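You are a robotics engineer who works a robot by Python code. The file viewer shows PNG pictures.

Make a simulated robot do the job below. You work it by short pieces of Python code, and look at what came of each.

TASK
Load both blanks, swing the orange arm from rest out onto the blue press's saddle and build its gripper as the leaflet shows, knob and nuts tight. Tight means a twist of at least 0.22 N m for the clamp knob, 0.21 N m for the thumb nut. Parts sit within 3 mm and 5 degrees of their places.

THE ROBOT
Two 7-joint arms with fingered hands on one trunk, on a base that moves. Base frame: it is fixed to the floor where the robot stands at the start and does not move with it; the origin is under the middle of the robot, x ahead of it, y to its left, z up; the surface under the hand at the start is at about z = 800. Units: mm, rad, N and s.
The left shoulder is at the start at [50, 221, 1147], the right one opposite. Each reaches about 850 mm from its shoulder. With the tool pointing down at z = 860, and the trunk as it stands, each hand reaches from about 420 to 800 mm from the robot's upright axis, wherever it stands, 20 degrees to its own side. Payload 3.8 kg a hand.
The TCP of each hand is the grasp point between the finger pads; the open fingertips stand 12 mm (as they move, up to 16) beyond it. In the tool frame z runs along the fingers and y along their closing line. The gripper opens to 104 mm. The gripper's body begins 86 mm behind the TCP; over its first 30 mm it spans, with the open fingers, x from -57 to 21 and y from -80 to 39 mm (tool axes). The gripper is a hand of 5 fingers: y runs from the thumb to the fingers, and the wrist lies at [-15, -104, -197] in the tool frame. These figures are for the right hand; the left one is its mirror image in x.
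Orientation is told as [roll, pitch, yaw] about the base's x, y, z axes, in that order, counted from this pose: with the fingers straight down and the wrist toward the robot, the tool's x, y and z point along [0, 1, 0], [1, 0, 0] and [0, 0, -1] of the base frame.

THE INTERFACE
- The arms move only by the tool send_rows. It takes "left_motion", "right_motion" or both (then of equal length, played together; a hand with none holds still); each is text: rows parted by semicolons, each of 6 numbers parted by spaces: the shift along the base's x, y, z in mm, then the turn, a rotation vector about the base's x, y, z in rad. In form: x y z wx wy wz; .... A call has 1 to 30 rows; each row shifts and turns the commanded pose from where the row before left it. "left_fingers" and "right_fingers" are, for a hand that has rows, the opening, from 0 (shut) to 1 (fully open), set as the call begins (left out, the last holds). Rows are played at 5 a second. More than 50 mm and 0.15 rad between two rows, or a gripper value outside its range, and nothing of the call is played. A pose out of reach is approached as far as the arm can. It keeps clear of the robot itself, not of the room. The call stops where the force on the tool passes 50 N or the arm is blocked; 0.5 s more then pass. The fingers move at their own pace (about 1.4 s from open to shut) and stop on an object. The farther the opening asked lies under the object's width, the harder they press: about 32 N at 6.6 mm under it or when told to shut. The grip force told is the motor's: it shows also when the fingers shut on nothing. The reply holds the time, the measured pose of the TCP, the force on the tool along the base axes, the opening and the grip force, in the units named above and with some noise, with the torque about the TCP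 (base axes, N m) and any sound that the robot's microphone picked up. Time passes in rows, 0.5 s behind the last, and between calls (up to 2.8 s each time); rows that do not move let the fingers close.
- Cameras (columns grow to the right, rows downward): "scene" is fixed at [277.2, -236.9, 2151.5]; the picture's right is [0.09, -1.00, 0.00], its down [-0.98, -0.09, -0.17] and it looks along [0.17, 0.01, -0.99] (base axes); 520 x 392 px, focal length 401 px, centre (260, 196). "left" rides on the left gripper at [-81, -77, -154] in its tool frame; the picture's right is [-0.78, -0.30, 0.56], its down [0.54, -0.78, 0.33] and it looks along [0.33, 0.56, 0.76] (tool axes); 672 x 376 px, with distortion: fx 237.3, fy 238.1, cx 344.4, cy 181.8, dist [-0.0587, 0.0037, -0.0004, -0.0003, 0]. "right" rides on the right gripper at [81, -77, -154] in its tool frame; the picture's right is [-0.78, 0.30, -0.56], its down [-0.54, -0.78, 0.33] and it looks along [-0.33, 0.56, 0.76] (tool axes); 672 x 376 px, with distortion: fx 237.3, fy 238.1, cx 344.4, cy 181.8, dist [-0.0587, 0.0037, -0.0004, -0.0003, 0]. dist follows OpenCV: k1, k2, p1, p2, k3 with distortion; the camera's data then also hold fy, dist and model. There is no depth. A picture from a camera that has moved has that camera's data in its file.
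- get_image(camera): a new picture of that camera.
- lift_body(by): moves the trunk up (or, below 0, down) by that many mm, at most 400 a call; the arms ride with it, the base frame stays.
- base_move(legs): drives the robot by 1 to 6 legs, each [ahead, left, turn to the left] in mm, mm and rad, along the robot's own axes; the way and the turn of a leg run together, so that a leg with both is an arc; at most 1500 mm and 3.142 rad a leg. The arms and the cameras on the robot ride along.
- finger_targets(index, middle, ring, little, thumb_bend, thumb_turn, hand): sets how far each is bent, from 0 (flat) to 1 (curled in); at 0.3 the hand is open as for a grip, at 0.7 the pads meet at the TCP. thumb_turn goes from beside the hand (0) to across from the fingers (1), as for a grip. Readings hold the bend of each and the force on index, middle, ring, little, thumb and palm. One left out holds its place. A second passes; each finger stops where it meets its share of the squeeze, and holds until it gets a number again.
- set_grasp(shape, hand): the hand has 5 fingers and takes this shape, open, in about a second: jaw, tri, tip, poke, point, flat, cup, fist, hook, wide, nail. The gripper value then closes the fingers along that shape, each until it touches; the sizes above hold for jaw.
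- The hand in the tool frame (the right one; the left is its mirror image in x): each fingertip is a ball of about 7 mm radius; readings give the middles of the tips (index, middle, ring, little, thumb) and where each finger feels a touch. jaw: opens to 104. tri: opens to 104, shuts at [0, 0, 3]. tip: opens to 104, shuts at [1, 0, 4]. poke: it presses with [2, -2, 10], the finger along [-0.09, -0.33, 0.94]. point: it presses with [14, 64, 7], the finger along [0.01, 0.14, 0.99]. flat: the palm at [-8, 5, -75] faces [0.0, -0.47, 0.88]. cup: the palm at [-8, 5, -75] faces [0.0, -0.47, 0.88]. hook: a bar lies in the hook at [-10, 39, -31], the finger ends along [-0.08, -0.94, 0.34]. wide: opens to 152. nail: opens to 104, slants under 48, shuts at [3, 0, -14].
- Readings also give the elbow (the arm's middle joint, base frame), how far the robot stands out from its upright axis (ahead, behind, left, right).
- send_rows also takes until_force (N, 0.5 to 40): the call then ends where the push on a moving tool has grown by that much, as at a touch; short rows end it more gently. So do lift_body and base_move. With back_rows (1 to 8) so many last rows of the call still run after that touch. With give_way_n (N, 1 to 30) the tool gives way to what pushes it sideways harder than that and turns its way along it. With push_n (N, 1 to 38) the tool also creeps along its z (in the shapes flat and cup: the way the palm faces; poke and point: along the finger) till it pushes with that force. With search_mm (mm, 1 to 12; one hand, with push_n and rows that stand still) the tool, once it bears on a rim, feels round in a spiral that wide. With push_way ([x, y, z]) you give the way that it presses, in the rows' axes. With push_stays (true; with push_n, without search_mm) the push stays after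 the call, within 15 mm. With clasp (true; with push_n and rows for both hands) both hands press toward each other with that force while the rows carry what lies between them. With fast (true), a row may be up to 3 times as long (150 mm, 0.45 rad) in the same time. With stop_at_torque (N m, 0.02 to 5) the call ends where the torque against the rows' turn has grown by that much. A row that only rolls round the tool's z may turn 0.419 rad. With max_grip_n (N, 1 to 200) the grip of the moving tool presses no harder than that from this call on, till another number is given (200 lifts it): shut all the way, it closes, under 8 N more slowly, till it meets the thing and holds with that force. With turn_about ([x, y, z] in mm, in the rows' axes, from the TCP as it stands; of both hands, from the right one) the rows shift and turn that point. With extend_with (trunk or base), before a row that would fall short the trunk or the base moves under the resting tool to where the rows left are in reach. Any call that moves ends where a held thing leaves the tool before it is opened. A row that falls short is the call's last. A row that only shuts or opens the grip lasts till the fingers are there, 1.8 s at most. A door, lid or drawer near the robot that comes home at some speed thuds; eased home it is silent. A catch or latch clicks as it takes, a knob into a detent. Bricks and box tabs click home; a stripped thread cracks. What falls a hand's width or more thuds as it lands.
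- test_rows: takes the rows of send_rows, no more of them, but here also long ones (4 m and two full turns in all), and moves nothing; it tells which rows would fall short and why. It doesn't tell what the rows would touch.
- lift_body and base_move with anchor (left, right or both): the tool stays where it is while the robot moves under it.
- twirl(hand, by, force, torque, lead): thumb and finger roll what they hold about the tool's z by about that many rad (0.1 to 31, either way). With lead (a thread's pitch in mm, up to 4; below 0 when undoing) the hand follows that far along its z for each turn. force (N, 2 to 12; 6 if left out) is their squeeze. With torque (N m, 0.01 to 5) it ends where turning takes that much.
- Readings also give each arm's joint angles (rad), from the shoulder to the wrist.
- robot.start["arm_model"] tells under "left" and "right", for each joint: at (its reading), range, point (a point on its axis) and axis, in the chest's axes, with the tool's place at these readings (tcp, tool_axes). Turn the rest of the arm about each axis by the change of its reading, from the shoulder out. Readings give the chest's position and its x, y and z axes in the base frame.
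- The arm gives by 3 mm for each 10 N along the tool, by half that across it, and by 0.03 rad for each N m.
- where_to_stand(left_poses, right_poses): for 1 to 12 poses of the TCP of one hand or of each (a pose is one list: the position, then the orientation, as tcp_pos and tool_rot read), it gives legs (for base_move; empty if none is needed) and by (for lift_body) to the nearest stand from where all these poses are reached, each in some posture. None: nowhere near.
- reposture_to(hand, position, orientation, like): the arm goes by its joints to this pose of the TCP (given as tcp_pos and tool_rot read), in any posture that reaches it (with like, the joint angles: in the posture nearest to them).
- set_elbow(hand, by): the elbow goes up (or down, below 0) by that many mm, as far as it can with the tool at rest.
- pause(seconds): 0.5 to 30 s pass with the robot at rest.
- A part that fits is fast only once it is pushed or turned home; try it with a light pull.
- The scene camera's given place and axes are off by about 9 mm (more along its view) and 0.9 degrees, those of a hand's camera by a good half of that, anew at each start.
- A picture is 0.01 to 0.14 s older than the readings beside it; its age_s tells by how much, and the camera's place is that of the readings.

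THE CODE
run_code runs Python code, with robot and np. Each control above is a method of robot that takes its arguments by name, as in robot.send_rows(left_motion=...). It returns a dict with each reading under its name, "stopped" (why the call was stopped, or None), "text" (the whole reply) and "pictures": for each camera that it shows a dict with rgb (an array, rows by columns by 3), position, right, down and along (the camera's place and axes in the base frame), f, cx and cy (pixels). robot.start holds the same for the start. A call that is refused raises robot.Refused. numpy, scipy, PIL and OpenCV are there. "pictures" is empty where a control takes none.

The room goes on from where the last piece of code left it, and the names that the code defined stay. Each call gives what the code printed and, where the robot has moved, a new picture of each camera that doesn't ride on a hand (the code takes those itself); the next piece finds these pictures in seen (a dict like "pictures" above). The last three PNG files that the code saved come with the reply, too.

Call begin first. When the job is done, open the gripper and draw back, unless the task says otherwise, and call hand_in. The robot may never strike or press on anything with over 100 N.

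Request:
begin()

```text
The code runs in /workdir/runs/start0.
time: 0.0
left_tcp_pos: [491.9, 23.4, 1254.6]
left_tool_rot: [0.002, 0.0, 0.002]
left_force: [1.0, -0.5, 0.2]
left_moment: [0.0, 0.02, -0.02]
left_width: 103.6
left_grasp_force: 0.1
left_shape: jaw
left_bend: [0.3, 0.3, 0.3, 0.3, 0.3, 0.97]
left_finger forces: [0.0, 0.0, 0.0, 0.0, 0.1, 0.0]
left_fingertips: [[-6.3, 57.5, 3.4], [11.3, 59.1, 4.2], [28.1, 60.4, -0.1], [42.4, 57.0, -19.2], [0.5, -59.2, 1.9]]
left_joint angles: [1.993, 0.291, -0.97, 1.52, 1.157, -2.011, 1.028]
left_elbow: [320.7, 283.2, 1241.7]
right_tcp_pos: [356.2, -436.5, 1248.3]
right_tool_rot: [0.0, -0.001, -0.001]
right_force: [-0.2, -0.3, 0.3]
right_moment: [0.02, 0.02, 0.02]
right_width: 103.6
right_grasp_force: 0.1
right_shape: jaw
right_bend: [0.3, 0.3, 0.3, 0.3, 0.3, 0.97]
right_finger forces: [0.0, 0.1, 0.1, 0.0, 0.0, 0.0]
right_fingertips: [[5.9, 58.7, 3.4], [-10.0, 59.6, 3.8], [-27.9, 58.9, -0.3], [-42.8, 56.5, -19.0], [-0.1, -59.2, 1.8]]
right_joint angles: [0.407, 1.609, 0.695, 1.82, 1.686, -1.864, 0.286]
right_elbow: [64.8, -513.8, 1179.5]
trunk travel left (down, up): [-225.0, 231.0]
robot x, y, heading: [1.6, -2.8, 0.002]
stands out: [568.0, 316.0, 358.0, 572.0]
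chest position: [10.9, 0.9, 1152.6]
chest axes: [[0.99, 0.0, -0.141], [0.0, 1.0, 0.0001], [0.141, -0.0001, 0.99]]
at 0 s; pictures: scene
```

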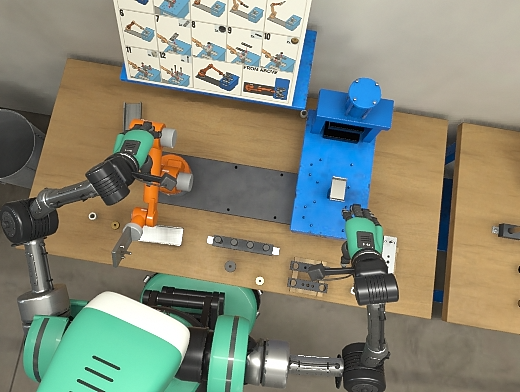

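```python
from PIL import Image
import cv2, json
print({k:v for k,v in robot.start.items() if k not in ('pictures','text')})
def save(p,name,scale=2):
    im=Image.fromarray(p['rgb']); im=im.resize((int(im.width*scale),int(im.height*scale)),Image.LANCZOS); im.save(name)
for c in ['scene','left','right']:
    r=robot.get_image(camera=c)
    p=r['pictures'][c]
    print({k:v for k,v in p.items() if k!='rgb'})
    save(p,c+'.png',3 if c=='scene' else 2)
```

```text
{'stopped': None, 'time': 0.0, 'left_tcp_pos': [491.9, 23.4, 1254.6], 'left_tool_rot': [0.002, 0.0, 0.002], 'left_force': [1.0, -0.5, 0.2], 'left_moment': [0.0, 0.02, -0.02], 'left_width': 103.6, 'left_grasp_force': 0.1, 'left_shape': 'jaw', 'left_bend': [0.3, 0.3, 0.3, 0.3, 0.3, 0.97], 'left_finger forces': [0.0, 0.0, 0.0, 0.0, 0.1, 0.0], 'left_fingertips': [[-6.3, 57.5, 3.4], [11.3, 59.1, 4.2], [28.1, 60.4, -0.1], [42.4, 57.0, -19.2], [0.5, -59.2, 1.9]], 'left_joint angles': [1.993, 0.291, -0.97, 1.52, 1.157, -2.011, 1.028], 'left_elbow': [320.7, 283.2, 1241.7], 'right_tcp_pos': [356.2, -436.5, 1248.3], 'right_tool_rot': [0.0, -0.001, -0.001], 'right_force': [-0.2, -0.3, 0.3], 'right_moment': [0.02, 0.02, 0.02], 'right_width': 103.6, 'right_grasp_force': 0.1, 'right_shape': 'jaw', 'right_bend': [0.3, 0.3, 0.3, 0.3, 0.3, 0.97], 'right_finger forces': [0.0, 0.1, 0.1, 0.0, 0.0, 0.0], 'right_fingertips': [[5.9, 58.7, 3.4], [-10.0, 59.6, 3.8], [-27.9, 58.9, -0.3], [-42.8, 56.5, -19.0], [-0.1, -59.2, 1.8]], 'right_joint angles': [0.407, 1.609, 0.695, 1.82, 1.686, -1.864, 0.286], 'right_elbow': [64.8, -513.8, 1179.5], 'trunk travel left (down, up)': [-225.0, 231.0], 'robot x, y, heading': [1.6, -2.8, 0.002], 'stands out': [568.0, 316.0, 358.0, 572.0], 'chest position': [10.9, 0.9, 1152.6], 'chest axes': [[0.99, 0.0,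 -0.141], [0.0, 1.0, 0.0001], [0.141, -0.0001, 0.99]], 'arm_model': {'left': {'at': [1.99229, 0.29182, -0.9704, 1.51983, 1.15646, -2.0101, 1.02782], 'range': [[-1.15192, 2.96706], [-0.40143, 2.56563], [-2.56563, 2.56563], [0.03491, 2.51327], [-2.86234, 2.86234], [-2.00713, 2.00713], [-3.00197, 3.00197]], 'point': [[39.7, 152.2, 0.2], [39.7, 221.2, 0.2], [116.3, 246.4, 34.6], [294.4, 281.9, 132.8], [323.4, 210.3, 209.8], [330.0, 37.5, 350.7], [369.0, 37.5, 311.9]], 'axis': [[0.0, -1.0, 0.0001], [-0.4094, 0.0001, 0.9124], [-0.8738, -0.2877, -0.3921], [0.4861, -0.5411, -0.6862], [-0.0297, 0.7745, -0.6318], [-0.6038, -0.5177, -0.6062], [-0.7083, -0.0004, 0.7059]], 'slides': [False, False, False, False, False, False, False], 'tcp': [461.2, 22.6, 170.1], 'tool_axes': [[-0.0011, 1.0, -0.0005], [0.99, 0.0011, 0.1409], [0.1409, -0.0003, -0.99]]}, 'right': {'at': [0.40684, 1.60867, 0.69377, 1.8202, 1.68686, -1.86454, 0.28588], 'range': [[-1.15192, 2.96706], [-0.40143, 2.56563], [-2.56563, 2.56563], [0.03491, 2.51327], [-2.86234, 2.86234], [-2.00713, 2.00713], [-3.00197, 3.00197]], 'point': [[39.7, -152.0, 0.2], [39.7, -221.0, 0.3], [38.4, -308.5, 3.3], [48.7, -512.1, 36.8], [98.1, -512.2, 134.0], [196.8, -451.9, 324.7], [235.8, -451.9, 285.9]], 'axis': [[0.0, -1.0, 0.0001], [-0.9183, 0.0, -0.3959], [-0.015, -0.9993, 0.0349], [-0.8914, 0.0292, 0.4523], [0.4427, 0.2702, 0.855], [0.1998, -0.9593, 0.1997], [0.7085, 0.0006, -0.7057]], 'slides': [False, False, False, False, False, False, False], 'tcp': [328.0, -436.8, 144.2], 'tool_axes': [[-0.0008, 1.0, 0.0001], [0.99, 0.0008, 0.1411], [0.1411, 0.0002, -0.99]]}}}
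{'position': array([ 277.2, -236.9, 2151.5]), 'right': array([ 0.0891, -0.996 ,  0.    ]), 'down': array([-0.9821, -0.0879, -0.1666]), 'along': array([ 0.166 ,  0.0149, -0.986 ]), 'f': 400.9, 'cx': 260.0, 'cy': 196.0, 'age_s': 0.115}
{'position': array([ 413.9,  -60. , 1407.6]), 'right': array([-0.2956, -0.7752, -0.5583]), 'down': array([-0.7771,  0.5351, -0.3315]), 'along': array([ 0.5557,  0.3358, -0.7606]), 'f': 237.3, 'cx': 344.4, 'cy': 181.8, 'fy': 238.1, 'dist': array([-0.0587,  0.0037, -0.0004, -0.0003,  0.    ]), 'model': 'radial', 'age_s': 0.092}
{'position': array([ 281.4, -356.8, 1400.9]), 'right': array([ 0.2968, -0.7761,  0.5564]), 'down': array([-0.7764, -0.5354, -0.3326]), 'along': array([ 0.556 , -0.3332, -0.7615]), 'f': 237.3, 'cx': 344.4, 'cy': 181.8, 'fy': 238.1, 'dist': array([-0.0587,  0.0037, -0.0004, -0.0003,  0.    ]), 'model': 'radial', 'age_s': 0.122}
at 0 s; pictures: scene.png, left.png, right.png
```

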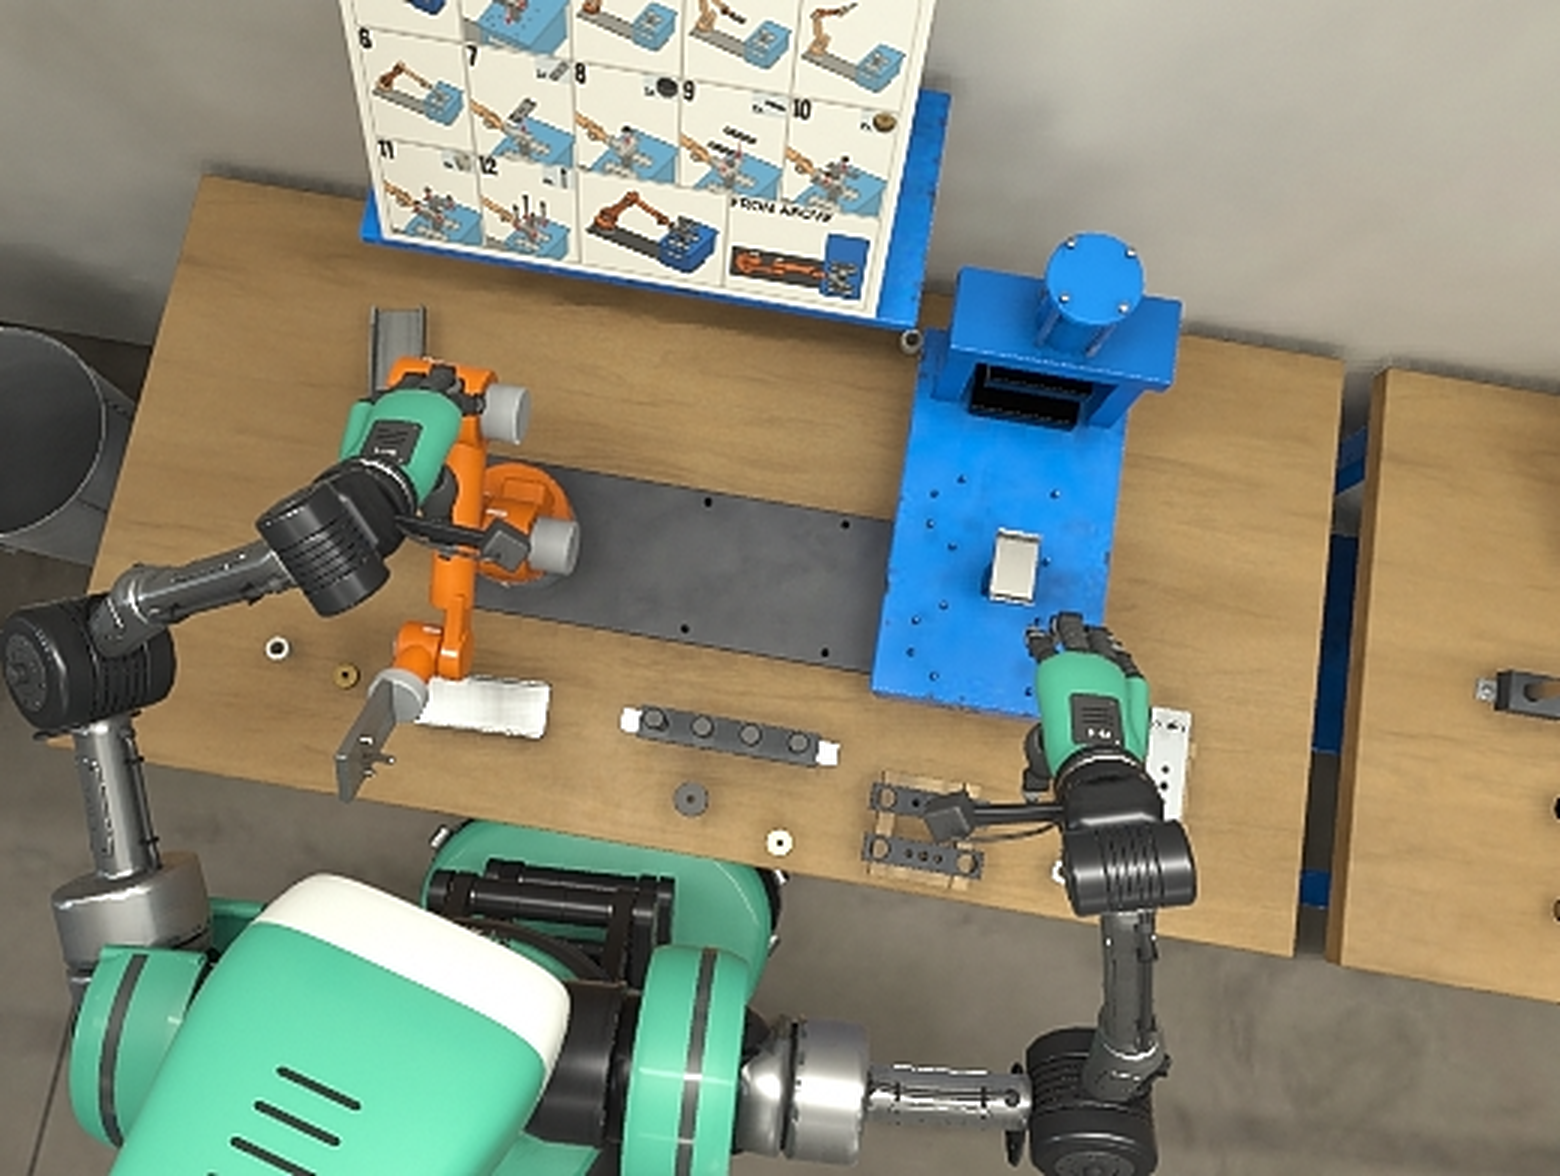

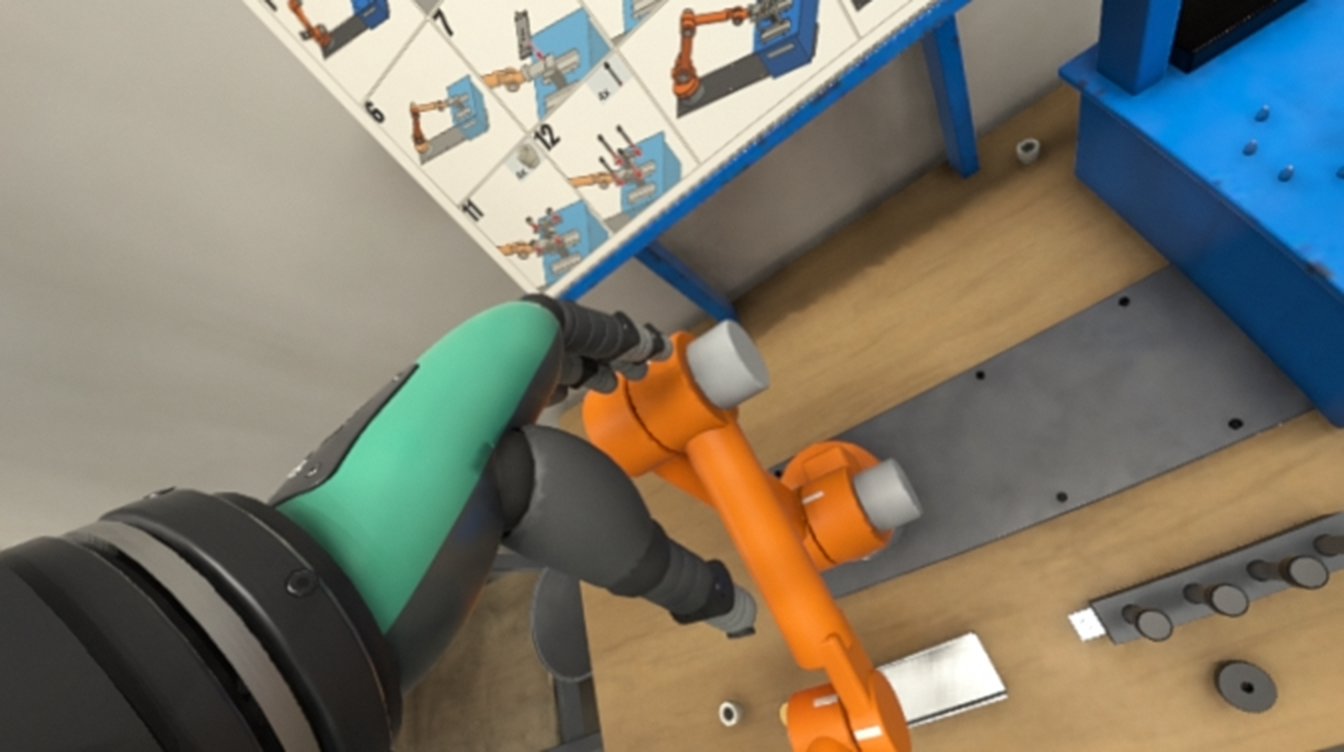

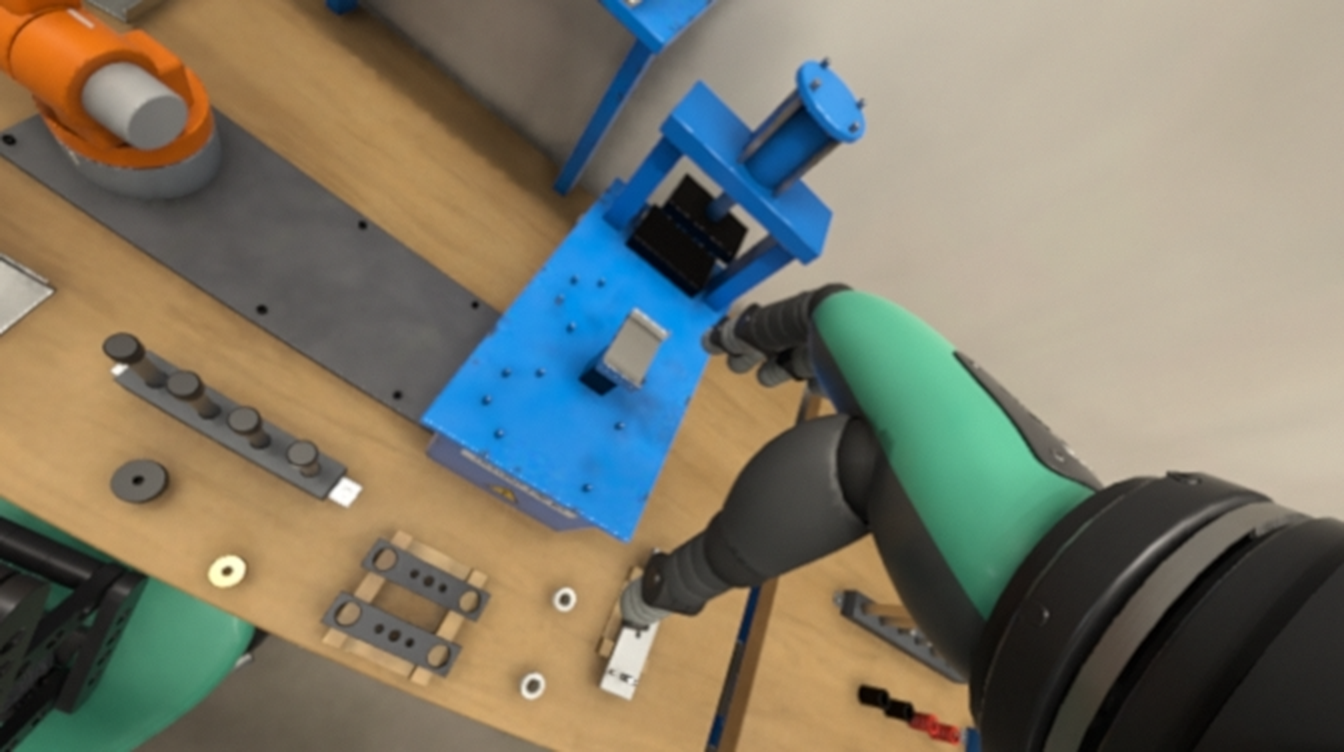

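```python
from scipy.spatial.transform import Rotation as Rot
import time
np.set_printoptions(precision=2,suppress=True,linewidth=150)
R0=np.array([[0,1,0],[1,0,0],[0,0,-1.]]).T
def rpy2R(rpy): return Rot.from_euler('xyz',rpy).as_matrix()@R0
def R2rpy(R): return Rot.from_matrix(R@R0.T).as_euler('xyz')
def Rx(a): return Rot.from_rotvec([a,0,0]).as_matrix()
def Ry(a): return Rot.from_rotvec([0,a,0]).as_matrix()
def Rz(a): return Rot.from_rotvec([0,0,a]).as_matrix()
def unit(v): v=np.array(v,float); return v/np.linalg.norm(v)
S={'r':robot.start}
def upd(r):
    S['r']=r; return r
def pose(h):
    r=S['r']; return np.array(r[h+'_tcp_pos'],float), rpy2R(r[h+'_tool_rot'])
def camK(p):
    return np.array([[p['f'],0,p['cx']],[0,p.get('fy',p['f']),p['cy']],[0,0,1.]]), np.array(p.get('dist',np.zeros(5)),float)
def camR(p): return np.array([p['right'],p['down'],p['along']]).T
def ray(p,uv):
    K,d=camK(p)
    n=cv2.undistortPointsIter(np.array([[uv]],float),K,d,None,None,(cv2.TERM_CRITERIA_COUNT|cv2.TERM_CRITERIA_EPS,100,1e-9))[0,0]
    return np.array(p['position'],float), unit(camR(p)@np.array([n[0],n[1],1]))
def onz(p,uv,z):
    o,d=ray(p,uv); return o+d*(z-o[2])/d[2]
def proj(p,X):
    K,d=camK(p); X=np.atleast_2d(X).astype(float)
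    Xc=(X-np.array(p['position']))@camR(p)
    uv,_=cv2.projectPoints(Xc,np.zeros(3),np.zeros(3),K,d); return uv[:,0,:].squeeze()
def tri(obs):
    A=np.zeros((3,3));b=np.zeros(3)
    for p,uv in obs:
        o,d=ray(p,uv); M=np.eye(3)-np.outer(d,d); A+=M;b+=M@o
    X=np.linalg.solve(A,b)
    return X,[np.round(proj(p,X)-np.array(uv),1) for p,uv in obs]
P={}
def snap(c,name=None):
    r=robot.get_image(camera=c); p=dict(r['pictures'][c])
    if c+'_tcp_pos' in r: 
        upd(r); p['tcp']=pose(c)
    p['cam']=c
    if name: P[name]=p
    return p
s0=snap('scene','s0'); l0=snap('left','l0'); r0=snap('right','r0')
print(l0.keys())
print(tri([(s0,(383/3,242/3)),(l0,(545/2,295/2))]))
print('spacer back',tri([(s0,(911/3,341/3)),(l0,(1028/2,148/2))]))
print('knob',tri([(s0,(690/3,799/3)),(l0,(1246/2,687/2)),(r0,(139/2,480/2))]))
print('hole',tri([(s0,(845/3,524/3)),(l0,(1123/2,301/2)),(r0,(474/2,304/2))]))
print('hole',tri([(s0,(825/3,652/3)),(l0,(1235/2,423/2)),(r0,(397/2,394/2))]))
print('press corner',tri([(s0,(873/3,692/3)),(r0,(421/2,420/2))]))
print('12 label',tri([(s0,(487/3,167/3)),(l0,(545/2,137/2))]))
print('6 label',tri([(s0,(365/3,38/3)),(l0,(374/2,113/2))]))
print('7 label',tri([(s0,(472/3,55/3)),(l0,(442/2,20/2))]))
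print('elbow cap',tri([(s0,(525/3,415/3)),(l0,(742/2,355/2))]))
```

```text
dict_keys(['position', 'right', 'down', 'along', 'f', 'cx', 'cy', 'fy', 'dist', 'model', 'age_s', 'rgb', 'cam'])
(array([ 704.38,  134.08, 1199.07]), [array([ 1.5, -0.5]), array([-1.5,  1.9])])
spacer back (array([ 801.63, -338.92,  838.11]), [array([-0.6, -1.1]), array([1.8, 0.4])])
knob (array([ 264.1 , -152.1 ,  798.71]), [array([ 4.2, -0.9]), array([-5.1,  0.2]), array([-7.4,  0.7])])
hole (array([ 590.8 , -292.7 ,  810.12]), [array([ 2.7, -1.9]), array([1.3, 0.9]), array([-4.3, -0.7])])
hole (array([ 442.9 , -284.4 ,  805.99]), [array([ 3.4, -1.9]), array([-0.1,  1.2]), array([-5.6, -0.1])])
press corner (array([ 387.53, -328.78,  967.47]), [array([ 3.3, -1.8]), array([-7.6,  0.4])])
12 label (array([ 740.16,   38.66, 1271.1 ]), [array([-0.8, -0. ]), array([ 1.1, -0.9])])
6 label (array([ 793.06,  120.14, 1346.13]), [array([-1.9,  0.4]), array([ 2. , -2.3])])
7 label (array([ 785.88,   37.87, 1348.77]), [array([-1.4,  0. ]), array([ 1.7, -1.5])])
elbow cap (array([ 572.53,    9.18, 1165.96]), [array([-0.6, -0.1]), array([ 1. , -0.7])])
at 0 s; pictures: none, as the robot has not moved
```

```python
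def rows_to(p0,Ra,p1,Rb,step=30,astep=0.1,n=None):
    d=np.array(p1,float)-p0; w=Rot.from_matrix(Rb@Ra.T).as_rotvec()
    if n is None: n=max(1,int(np.ceil(max(np.linalg.norm(d)/step,np.linalg.norm(w)/astep))))
    return [np.r_[d/n,w/n]]*n
def fmt(rows): return '; '.join(' '.join(f'{v:.3f}' if i<3 else f'{v:.5f}' for i,v in enumerate(r)) for r in rows)
def brief(r,h):
    print(f"t={r['time']} {h} pos",r[h+'_tcp_pos'],'rot',r[h+'_tool_rot'],'F',r[h+'_force'],'M',r[h+'_moment'],'w',r[h+'_width'],'g',r[h+'_grasp_force'],'stop:',r['stopped'], *[f'{k}={v}' for k,v in r.items() if k not in robot.start and k not in('pictures','text')])
def send(h,rows,fingers=None,quiet=False,**kw):
    r=None
    for i in range(0,len(rows),30):
        a={h+'_motion':fmt(rows[i:i+30])}
        if fingers is not None: a[h+'_fingers']=float(fingers)
        r=upd(robot.send_rows(**a,**kw))
        if r['stopped']: break
    if not quiet or r['stopped']: brief(r,h)
    return r
def goto(h,p,R=None,step=30,astep=0.1,**kw):
    p0,Ra=pose(h)
    if R is None: R=Ra
    return send(h,rows_to(p0,Ra,p,R,step,astep),**kw)
def test(h,*poses):
    p0,Ra=pose(h); rows=[]
    for p,R in poses:
        rows+=rows_to(p0,Ra,p,R,n=1); p0,Ra=np.array(p,float),R
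    r=robot.test_rows(**{h+'_motion':fmt(rows)}); print(r['text']); return r
Rv=rpy2R([0,-0.73,0])
test('left',([492,23,1400],R0),([660,70,1460],Rv))
```

```text
every row is in reach
left fingertips at the last pose, as now bent (base frame): [[705.0, 63.0, 1498.0], [706.0, 80.0, 1497.0], [705.0, 97.0, 1501.0], [690.0, 112.0, 1513.0], [617.0, 69.0, 1420.0]]
at 0 s; pictures: scene
```

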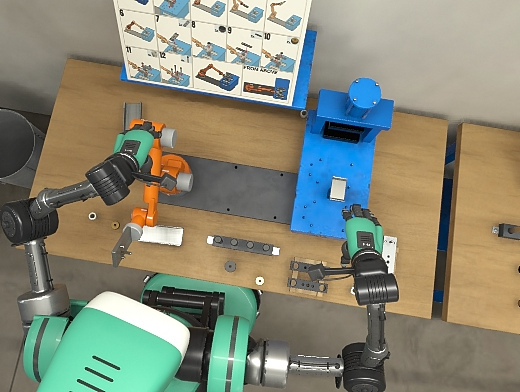

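```python
goto('left',[492,23,1400],R0)
goto('left',[660,70,1460],Rv)
p=snap('left','lf1'); save(p,'a.png',2.5)
print(S['r']['left_elbow'],S['r']['left_joint angles'])
```

```text
t=2.2 left pos [490.5, 22.1, 1403.1] rot [0.002, 0.0, 0.002] F [-0.1, -0.4, 0.0] M [0.01, -0.02, -0.01] w 103.6 g 0.0 stop: None left joints allow a turn about the tool's z of=[1.047, -0.524]
t=4.8 left pos [661.2, 70.2, 1457.1] rot [-0.002, -0.728, -0.006] F [0.3, 0.2, -0.1] M [0.0, -0.03, -0.02] w 103.9 g 0.0 stop: None left joints allow a turn about the tool's z of=[0.873, -0.698]
[265.3, 274.6, 1341.9] [2.435, 0.286, -1.478, 0.99, 1.084, -1.15, 0.775]
at 5 s; pictures: scene, a.png
```

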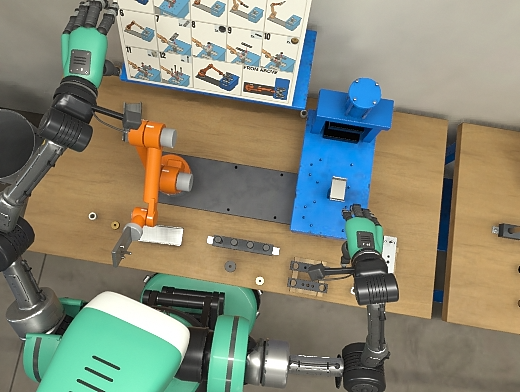

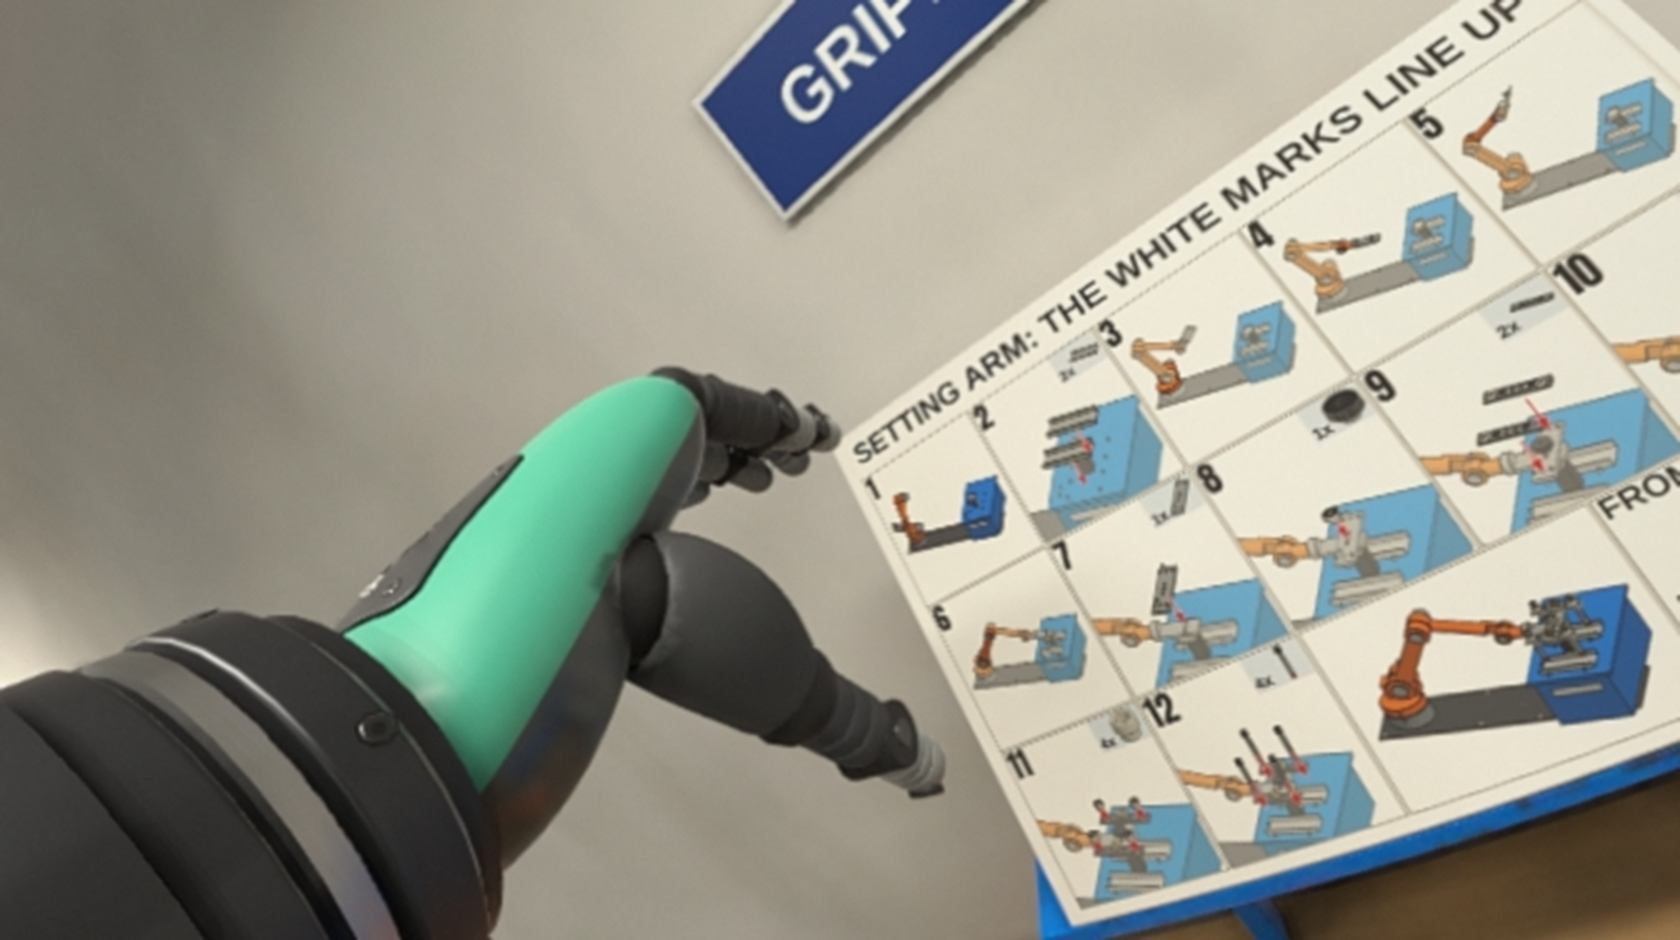

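```python
lf1=P['lf1']
pts={}
for n,a,b in [('BL',(545/2,295/2),(1075/2.5,925/2.5)),('12',(545/2,137/2),(1161/2.5,710/2.5)),('6',(374/2,113/2),(942/2.5,617/2.5)),('7',(442/2,20/2),(1062/2.5,555/2.5)),('11',(472/2,210/2),(1019/2.5,764/2.5)),('x',(699/2,163/2),(1410/2.5,814/2.5))]:
    X,e=tri([(l0,a),(lf1,b)]); pts[n]=X; print(n,X,e)
print(tri([(s0,(692/3,93/3)),(lf1,(1381/2.5,386/2.5))]))
print(tri([(s0,(805/3,110/3)),(lf1,(1577/2.5,274/2.5))]))
```

```text
BL [ 711.89  135.1  1194.31] [array([-0.2,  0.3]), array([ 0.3, -0.4])]
12 [ 747.82   39.21 1269.31] [array([ 1.2, -2.5]), array([-1.9,  2.2])]
6 [ 800.03  123.4  1346.07] [array([ 1.3, -2.8]), array([-1.9,  2.2])]
7 [ 792.56   40.04 1348.81] [array([ 0.8, -2. ]), array([-1.2,  1.4])]
11 [ 754.57  123.41 1267.58] [array([ 1. , -1.8]), array([-1.5,  1.7])]
x [ 703.76  -32.97 1200.92] [array([ 1.2, -2.1]), array([-2. ,  2.1])]
(array([ 770.15, -126.22, 1354.43]), [array([-1.2, -1.5]), array([4.3, 0.3])])
(array([ 765.84, -208.72, 1353.99]), [array([-1.2, -2.1]), array([6.4, 0.4])])
at 5 s; pictures: none, as the robot has not moved
```

```python
LO=np.array([710,135,1195.]); LU=np.array([0,-1,0.]); LV=np.array([0.5,0,0.866]); LN=np.array([0.866,0,-0.5])
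def rect(p,O,U,V,u0,u1,v0,v1,s,interp=cv2.INTER_CUBIC):
    us=np.arange(u0,u1,1/s); vs=np.arange(v1,v0,-1/s)
    uu,vv=np.meshgrid(us,vs)
    X=O+uu[...,None]*U+vv[...,None]*V
    Xc=(X-np.array(p['position']))@camR(p)
    K,d=camK(p)
    z=np.maximum(Xc[...,2],1e-3); x=Xc[...,0]/z; y=Xc[...,1]/z; r2=x*x+y*y
    k=1+d[0]*r2+d[1]*r2*r2
    xd=x*k+2*d[2]*x*y+d[3]*(r2+2*x*x); yd=y*k+d[2]*(r2+2*y*y)+2*d[3]*x*y
    mx=(K[0,0]*xd+K[0,2]); my=(K[1,1]*yd+K[1,2]); mx[r2>6]=-10
    return cv2.remap(p['rgb'],mx.astype(np.float32),my.astype(np.float32),interp)
def sv(a,name): Image.fromarray(np.ascontiguousarray(a)).save(name)
sv(rect(lf1,LO,LU,LV,-10,440,-10,310,3.5),'a.png')
upd(robot.set_grasp(shape='fist',hand='left'))
def leafpose(u,v,dist,tilt=0.5,roll=0.0):
    # camera foot point at (u,v)
    R=Rot.from_rotvec(LN*roll).as_matrix()@rpy2R([0,-np.pi/3+0.12,0])@Ry(tilt)
    cam=LO+u*LU+v*LV-dist*LN
    return cam-R@np.array([-81,-77,-154.]),R
for roll in (-0.6,0,0.6,1.2):
  for (u,v) in [(120,220),(120,100)]:
    p_,R_=leafpose(u,v,150,0.5,roll); print(roll,p_,R2rpy(R_),R_.T@LN,(p_-LO)@LN)
    test('left',(p_,R_))
```

```text
-0.6 [ 766.77  171.26 1383.64] [-0.2  -0.71  0.83] [-0.48  0.12  0.87] -45.15707601068928
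left hand would fall short: row 1 (row 1: the arm is stretched; short by 31.0 mm and 0.14 rad; the last pose is in reach with the trunk moved by 150.0 mm; with extend_with the robot looks for a place from which the rows are in reach)
left fingertips at the last pose, as now bent (base frame): [[737.0, 145.0, 1422.0], [727.0, 156.0, 1417.0], [711.0, 164.0, 1419.0], [703.0, 173.0, 1418.0], [779.0, 160.0, 1416.0]]
-0.6 [ 706.77  171.26 1279.72] [-0.2  -0.71  0.83] [-0.48  0.12  0.87] -45.157076010689245
every row is in reach
left fingertips at the last pose, as now bent (base frame): [[677.0, 145.0, 1318.0], [667.0, 156.0, 1313.0], [651.0, 164.0, 1315.0], [643.0, 173.0, 1314.0], [719.0, 160.0, 1312.0]]
0 [ 813.35  159.92 1464.32] [ 0.5  -0.93  0.  ] [-0.48  0.12  0.87] -45.15707601068921
left hand would fall short: row 1 (row 1: the arm is stretched; short by 75.0 mm and 0.227 rad; no clear posture reaches the last pose from here; it does with the base 100.0 mm ahead and 0.0 to the left and the trunk moved by 150.0; with extend_with the robot looks for a place from which the rows are in reach)
left fingertips at the last pose, as now bent (base frame): [[774.0, 128.0, 1487.0], [769.0, 143.0, 1489.0], [756.0, 153.0, 1496.0], [750.0, 164.0, 1500.0], [820.0, 132.0, 1486.0]]
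0 [ 753.35  159.92 1360.4 ] [ 0.5  -0.93  0.  ] [-0.48  0.12  0.87] -45.157076010689174
every row is in reach
left fingertips at the last pose, as now bent (base frame): [[714.0, 128.0, 1383.0], [709.0, 143.0, 1385.0], [696.0, 153.0, 1392.0], [690.0, 164.0, 1396.0], [760.0, 132.0, 1382.0]]
0.6 [ 848.6    97.95 1525.36] [ 1.2  -0.71 -0.83] [-0.48  0.12  0.87] -45.157076010689195
left hand would fall short: row 1 (row 1: the arm is stretched; short by 124.0 mm and 0.541 rad; no clear posture reaches the last pose from here; it does with the base 100.0 mm ahead and 0.0 to the left and the trunk moved by 150.0; with extend_with the robot looks for a place from which the rows are in reach)
left fingertips at the last pose, as now bent (base frame): [[801.0, 72.0, 1533.0], [799.0, 85.0, 1542.0], [789.0, 93.0, 1554.0], [787.0, 102.0, 1563.0], [845.0, 63.0, 1530.0]]
0.6 [ 788.6    97.95 1421.44] [ 1.2  -0.71 -0.83] [-0.48  0.12  0.87] -45.15707601068915
every row is in reach
left fingertips at the last pose, as now bent (base frame): [[741.0, 72.0, 1429.0], [739.0, 85.0, 1438.0], [729.0, 93.0, 1450.0], [727.0, 102.0, 1459.0], [785.0, 63.0, 1426.0]]
1.2 [ 860.19    7.01 1545.44] [ 1.49 -0.25 -1.27] [-0.48  0.12  0.87] -45.15707601068925
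left hand would fall short: row 1 (row 1: the arm is stretched; short by 151.0 mm and 0.925 rad; no clear posture reaches the last pose from here; it does with the base 200.0 mm ahead and 0.0 to the left and the trunk moved by 150.0; with extend_with the robot looks for a place from which the rows are in reach)
left fingertips at the last pose, as now bent (base frame): [[807.0, -4.0, 1543.0], [808.0, 2.0, 1557.0], [800.0, 6.0, 1573.0], [799.0, 10.0, 1585.0], [847.0, -23.0, 1533.0]]
1.2 [ 800.19    7.01 1441.52] [ 1.49 -0.25 -1.27] [-0.48  0.12  0.87] -45.15707601068921
left hand would fall short: row 1 (row 1: the arm is stretched; short by 15.0 mm and 0.14 rad; the last pose is in reach with the trunk moved by 50.0 mm; with extend_with the robot looks for a place from which the rows are in reach)
left fingertips at the last pose, as now bent (base frame): [[747.0, -4.0, 1439.0], [748.0, 2.0, 1453.0], [740.0, 6.0, 1469.0], [739.0, 10.0, 1481.0], [787.0, -23.0, 1429.0]]
at 6 s; pictures: scene, a.png
```

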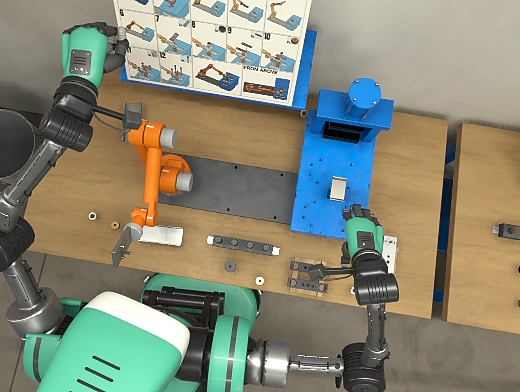

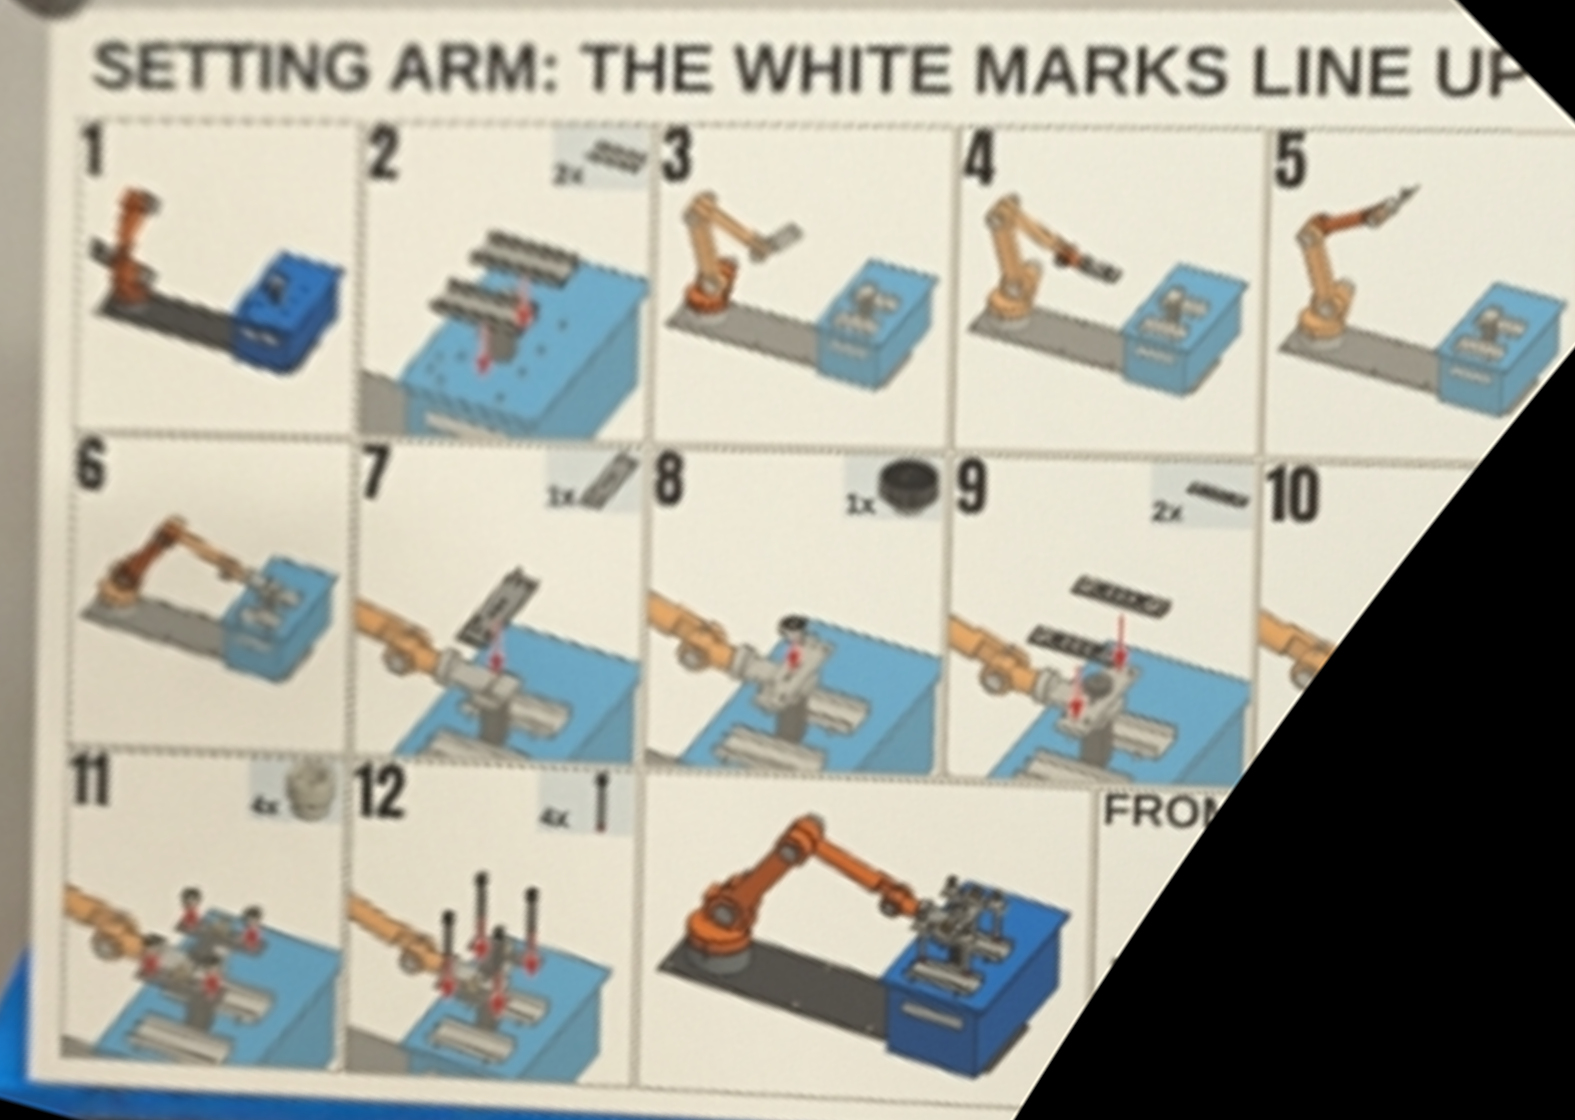

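```python
r=upd(robot.lift_body(by=150)); brief(r,'left'); print(r['chest position'],r['chest axes'])
for roll in (-0.5,0):
  for (u,v) in [(120,220),(120,130),(120,50),(250,220),(350,130),(350,50)]:
    p_,R_=leafpose(u,v,160,0.45,roll); print(roll,u,v,p_,R2rpy(R_),(p_-LO)@LN)
    p0,Ra=pose('left')
    print('   ',robot.test_rows(left_motion=fmt(rows_to(p0,Ra,p_,R_,n=1)))['text'].split('\n')[0])
```

```text
t=8.8 left pos [663.2, 69.8, 1606.4] rot [0.0, -0.726, -0.002] F [0.4, 0.2, 0.0] M [0.02, 0.0, 0.0] w 96.0 g 0.1 stop: None
[-24.2, -0.2, 1302.8] [[0.9998, 0.0001, -0.0197], [-0.0001, 1.0, 0.0002], [0.0197, -0.0002, 0.9998]]
-0.5 120 220 [ 772.93  168.51 1400.16] [-0.17 -0.77  0.72] -48.085600922766005
    every row is in reach
-0.5 120 130 [ 727.93  168.51 1322.22] [-0.17 -0.77  0.72] -48.08560092276598
    every row is in reach
-0.5 120 50 [ 687.93  168.51 1252.94] [-0.17 -0.77  0.72] -48.08560092276599
    every row is in reach
-0.5 250 220 [ 772.93   38.51 1400.16] [-0.17 -0.77  0.72] -48.085600922766005
    left hand would fall short: row 1 (row 1: the arm is stretched; short by 55.0 mm and 0.14 rad; no clear posture reaches the last pose from here; it does with the base 100.0 mm ahead and 0.0 to the left; with extend_with the robot looks for a place from which the rows are in reach)
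-0.5 350 130 [ 727.93  -61.49 1322.22] [-0.17 -0.77  0.72] -48.08560092276598
    left hand would fall short: row 1 (row 1: joint 2 at its end (1 is at the shoulder); short by 56.0 mm and 0.105 rad; no clear posture reaches the last pose from here; it does with the base 100.0 mm ahead and 0.0 to the left; it does with the tool turned by [-0.279, -0.244, -0.367] rad about the base axes; with extend_with the robot looks for a place from which the rows are in reach)
-0.5 350 50 [ 687.93  -61.49 1252.94] [-0.17 -0.77  0.72] -48.08560092276599
    every row is in reach
0 120 220 [ 810.39  154.92 1465.05] [ 0.45 -0.93 -0.  ] -48.085600922766034
    left hand would fall short: row 1 (row 1: the arm is stretched; short by 11.0 mm and 0.017 rad; the last pose is in reach with the trunk moved by 50.0 mm; with extend_with the robot looks for a place from which the rows are in reach)
0 120 130 [ 765.39  154.92 1387.11] [ 0.45 -0.93 -0.  ] -48.085600922766005
    every row is in reach
0 120 50 [ 725.39  154.92 1317.83] [ 0.45 -0.93 -0.  ] -48.08560092276602
    every row is in reach
0 250 220 [ 810.39   24.92 1465.05] [ 0.45 -0.93 -0.  ] -48.085600922766034
    left hand would fall short: row 1 (row 1: the arm is stretched; short by 83.0 mm and 0.192 rad; no clear posture reaches the last pose from here; it does with the base 200.0 mm ahead and 0.0 to the left; with extend_with the robot looks for a place from which the rows are in reach)
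0 350 130 [ 765.39  -75.08 1387.11] [ 0.45 -0.93 -0.  ] -48.085600922766005
    left hand would fall short: row 1 (row 1: joint 2 at its end (1 is at the shoulder); short by 70.0 mm and 0.122 rad; no clear posture reaches the last pose from here; it does with the base 71.0 mm ahead and -71.0 to the left; with extend_with the robot looks for a place from which the rows are in reach)
0 350 50 [ 725.39  -75.08 1317.83] [ 0.45 -0.93 -0.  ] -48.08560092276602
    every row is in reach
at 9 s; pictures: scene
```

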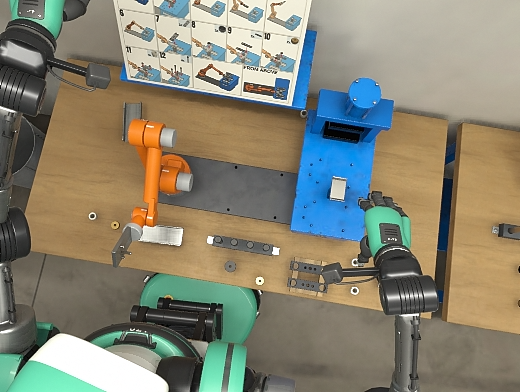

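```python
P['s1']=dict(seen['scene'])
def snapavg(c,name,n=4):
    ps=[snap(c) for i in range(n)]
    p=dict(ps[-1]); p['rgb']=np.mean([q['rgb'] for q in ps],0).round().astype(np.uint8)
    for k in ('position','right','down','along'): p[k]=np.mean([q[k] for q in ps],0)
    P[name]=p; return p
p_,R_=leafpose(110,210,160,0.42,-0.2)
goto('left',p_-LN*60,R_); goto('left',p_,R_,until_force=5)
p=snapavg('left','lf2'); save(p,'a.png',2)
sv(rect(p,LO,LU,LV,60,300,140,300,6.5),'b.png')
print(S['r']['left_elbow'])
```

```text
t=10.7 left pos [742.2, 174.0, 1459.0] rot [0.142, -0.905, 0.319] F [0.8, 0.8, -0.4] M [0.01, -0.05, 0.03] w 96.0 g 0.1 stop: None left joints allow a turn about the tool's z of=[1.396, -0.524]
t=13.5 left pos [793.5, 169.9, 1431.7] rot [0.143, -0.893, 0.317] F [0.4, 0.2, -1.0] M [0.02, -0.02, 0.02] w 96.0 g 0.0 stop: None left joints allow a turn about the tool's z of=[0.873, -0.175]
[302.9, 206.9, 1358.7]
at 13 s; pictures: scene, a.png, b.png
```

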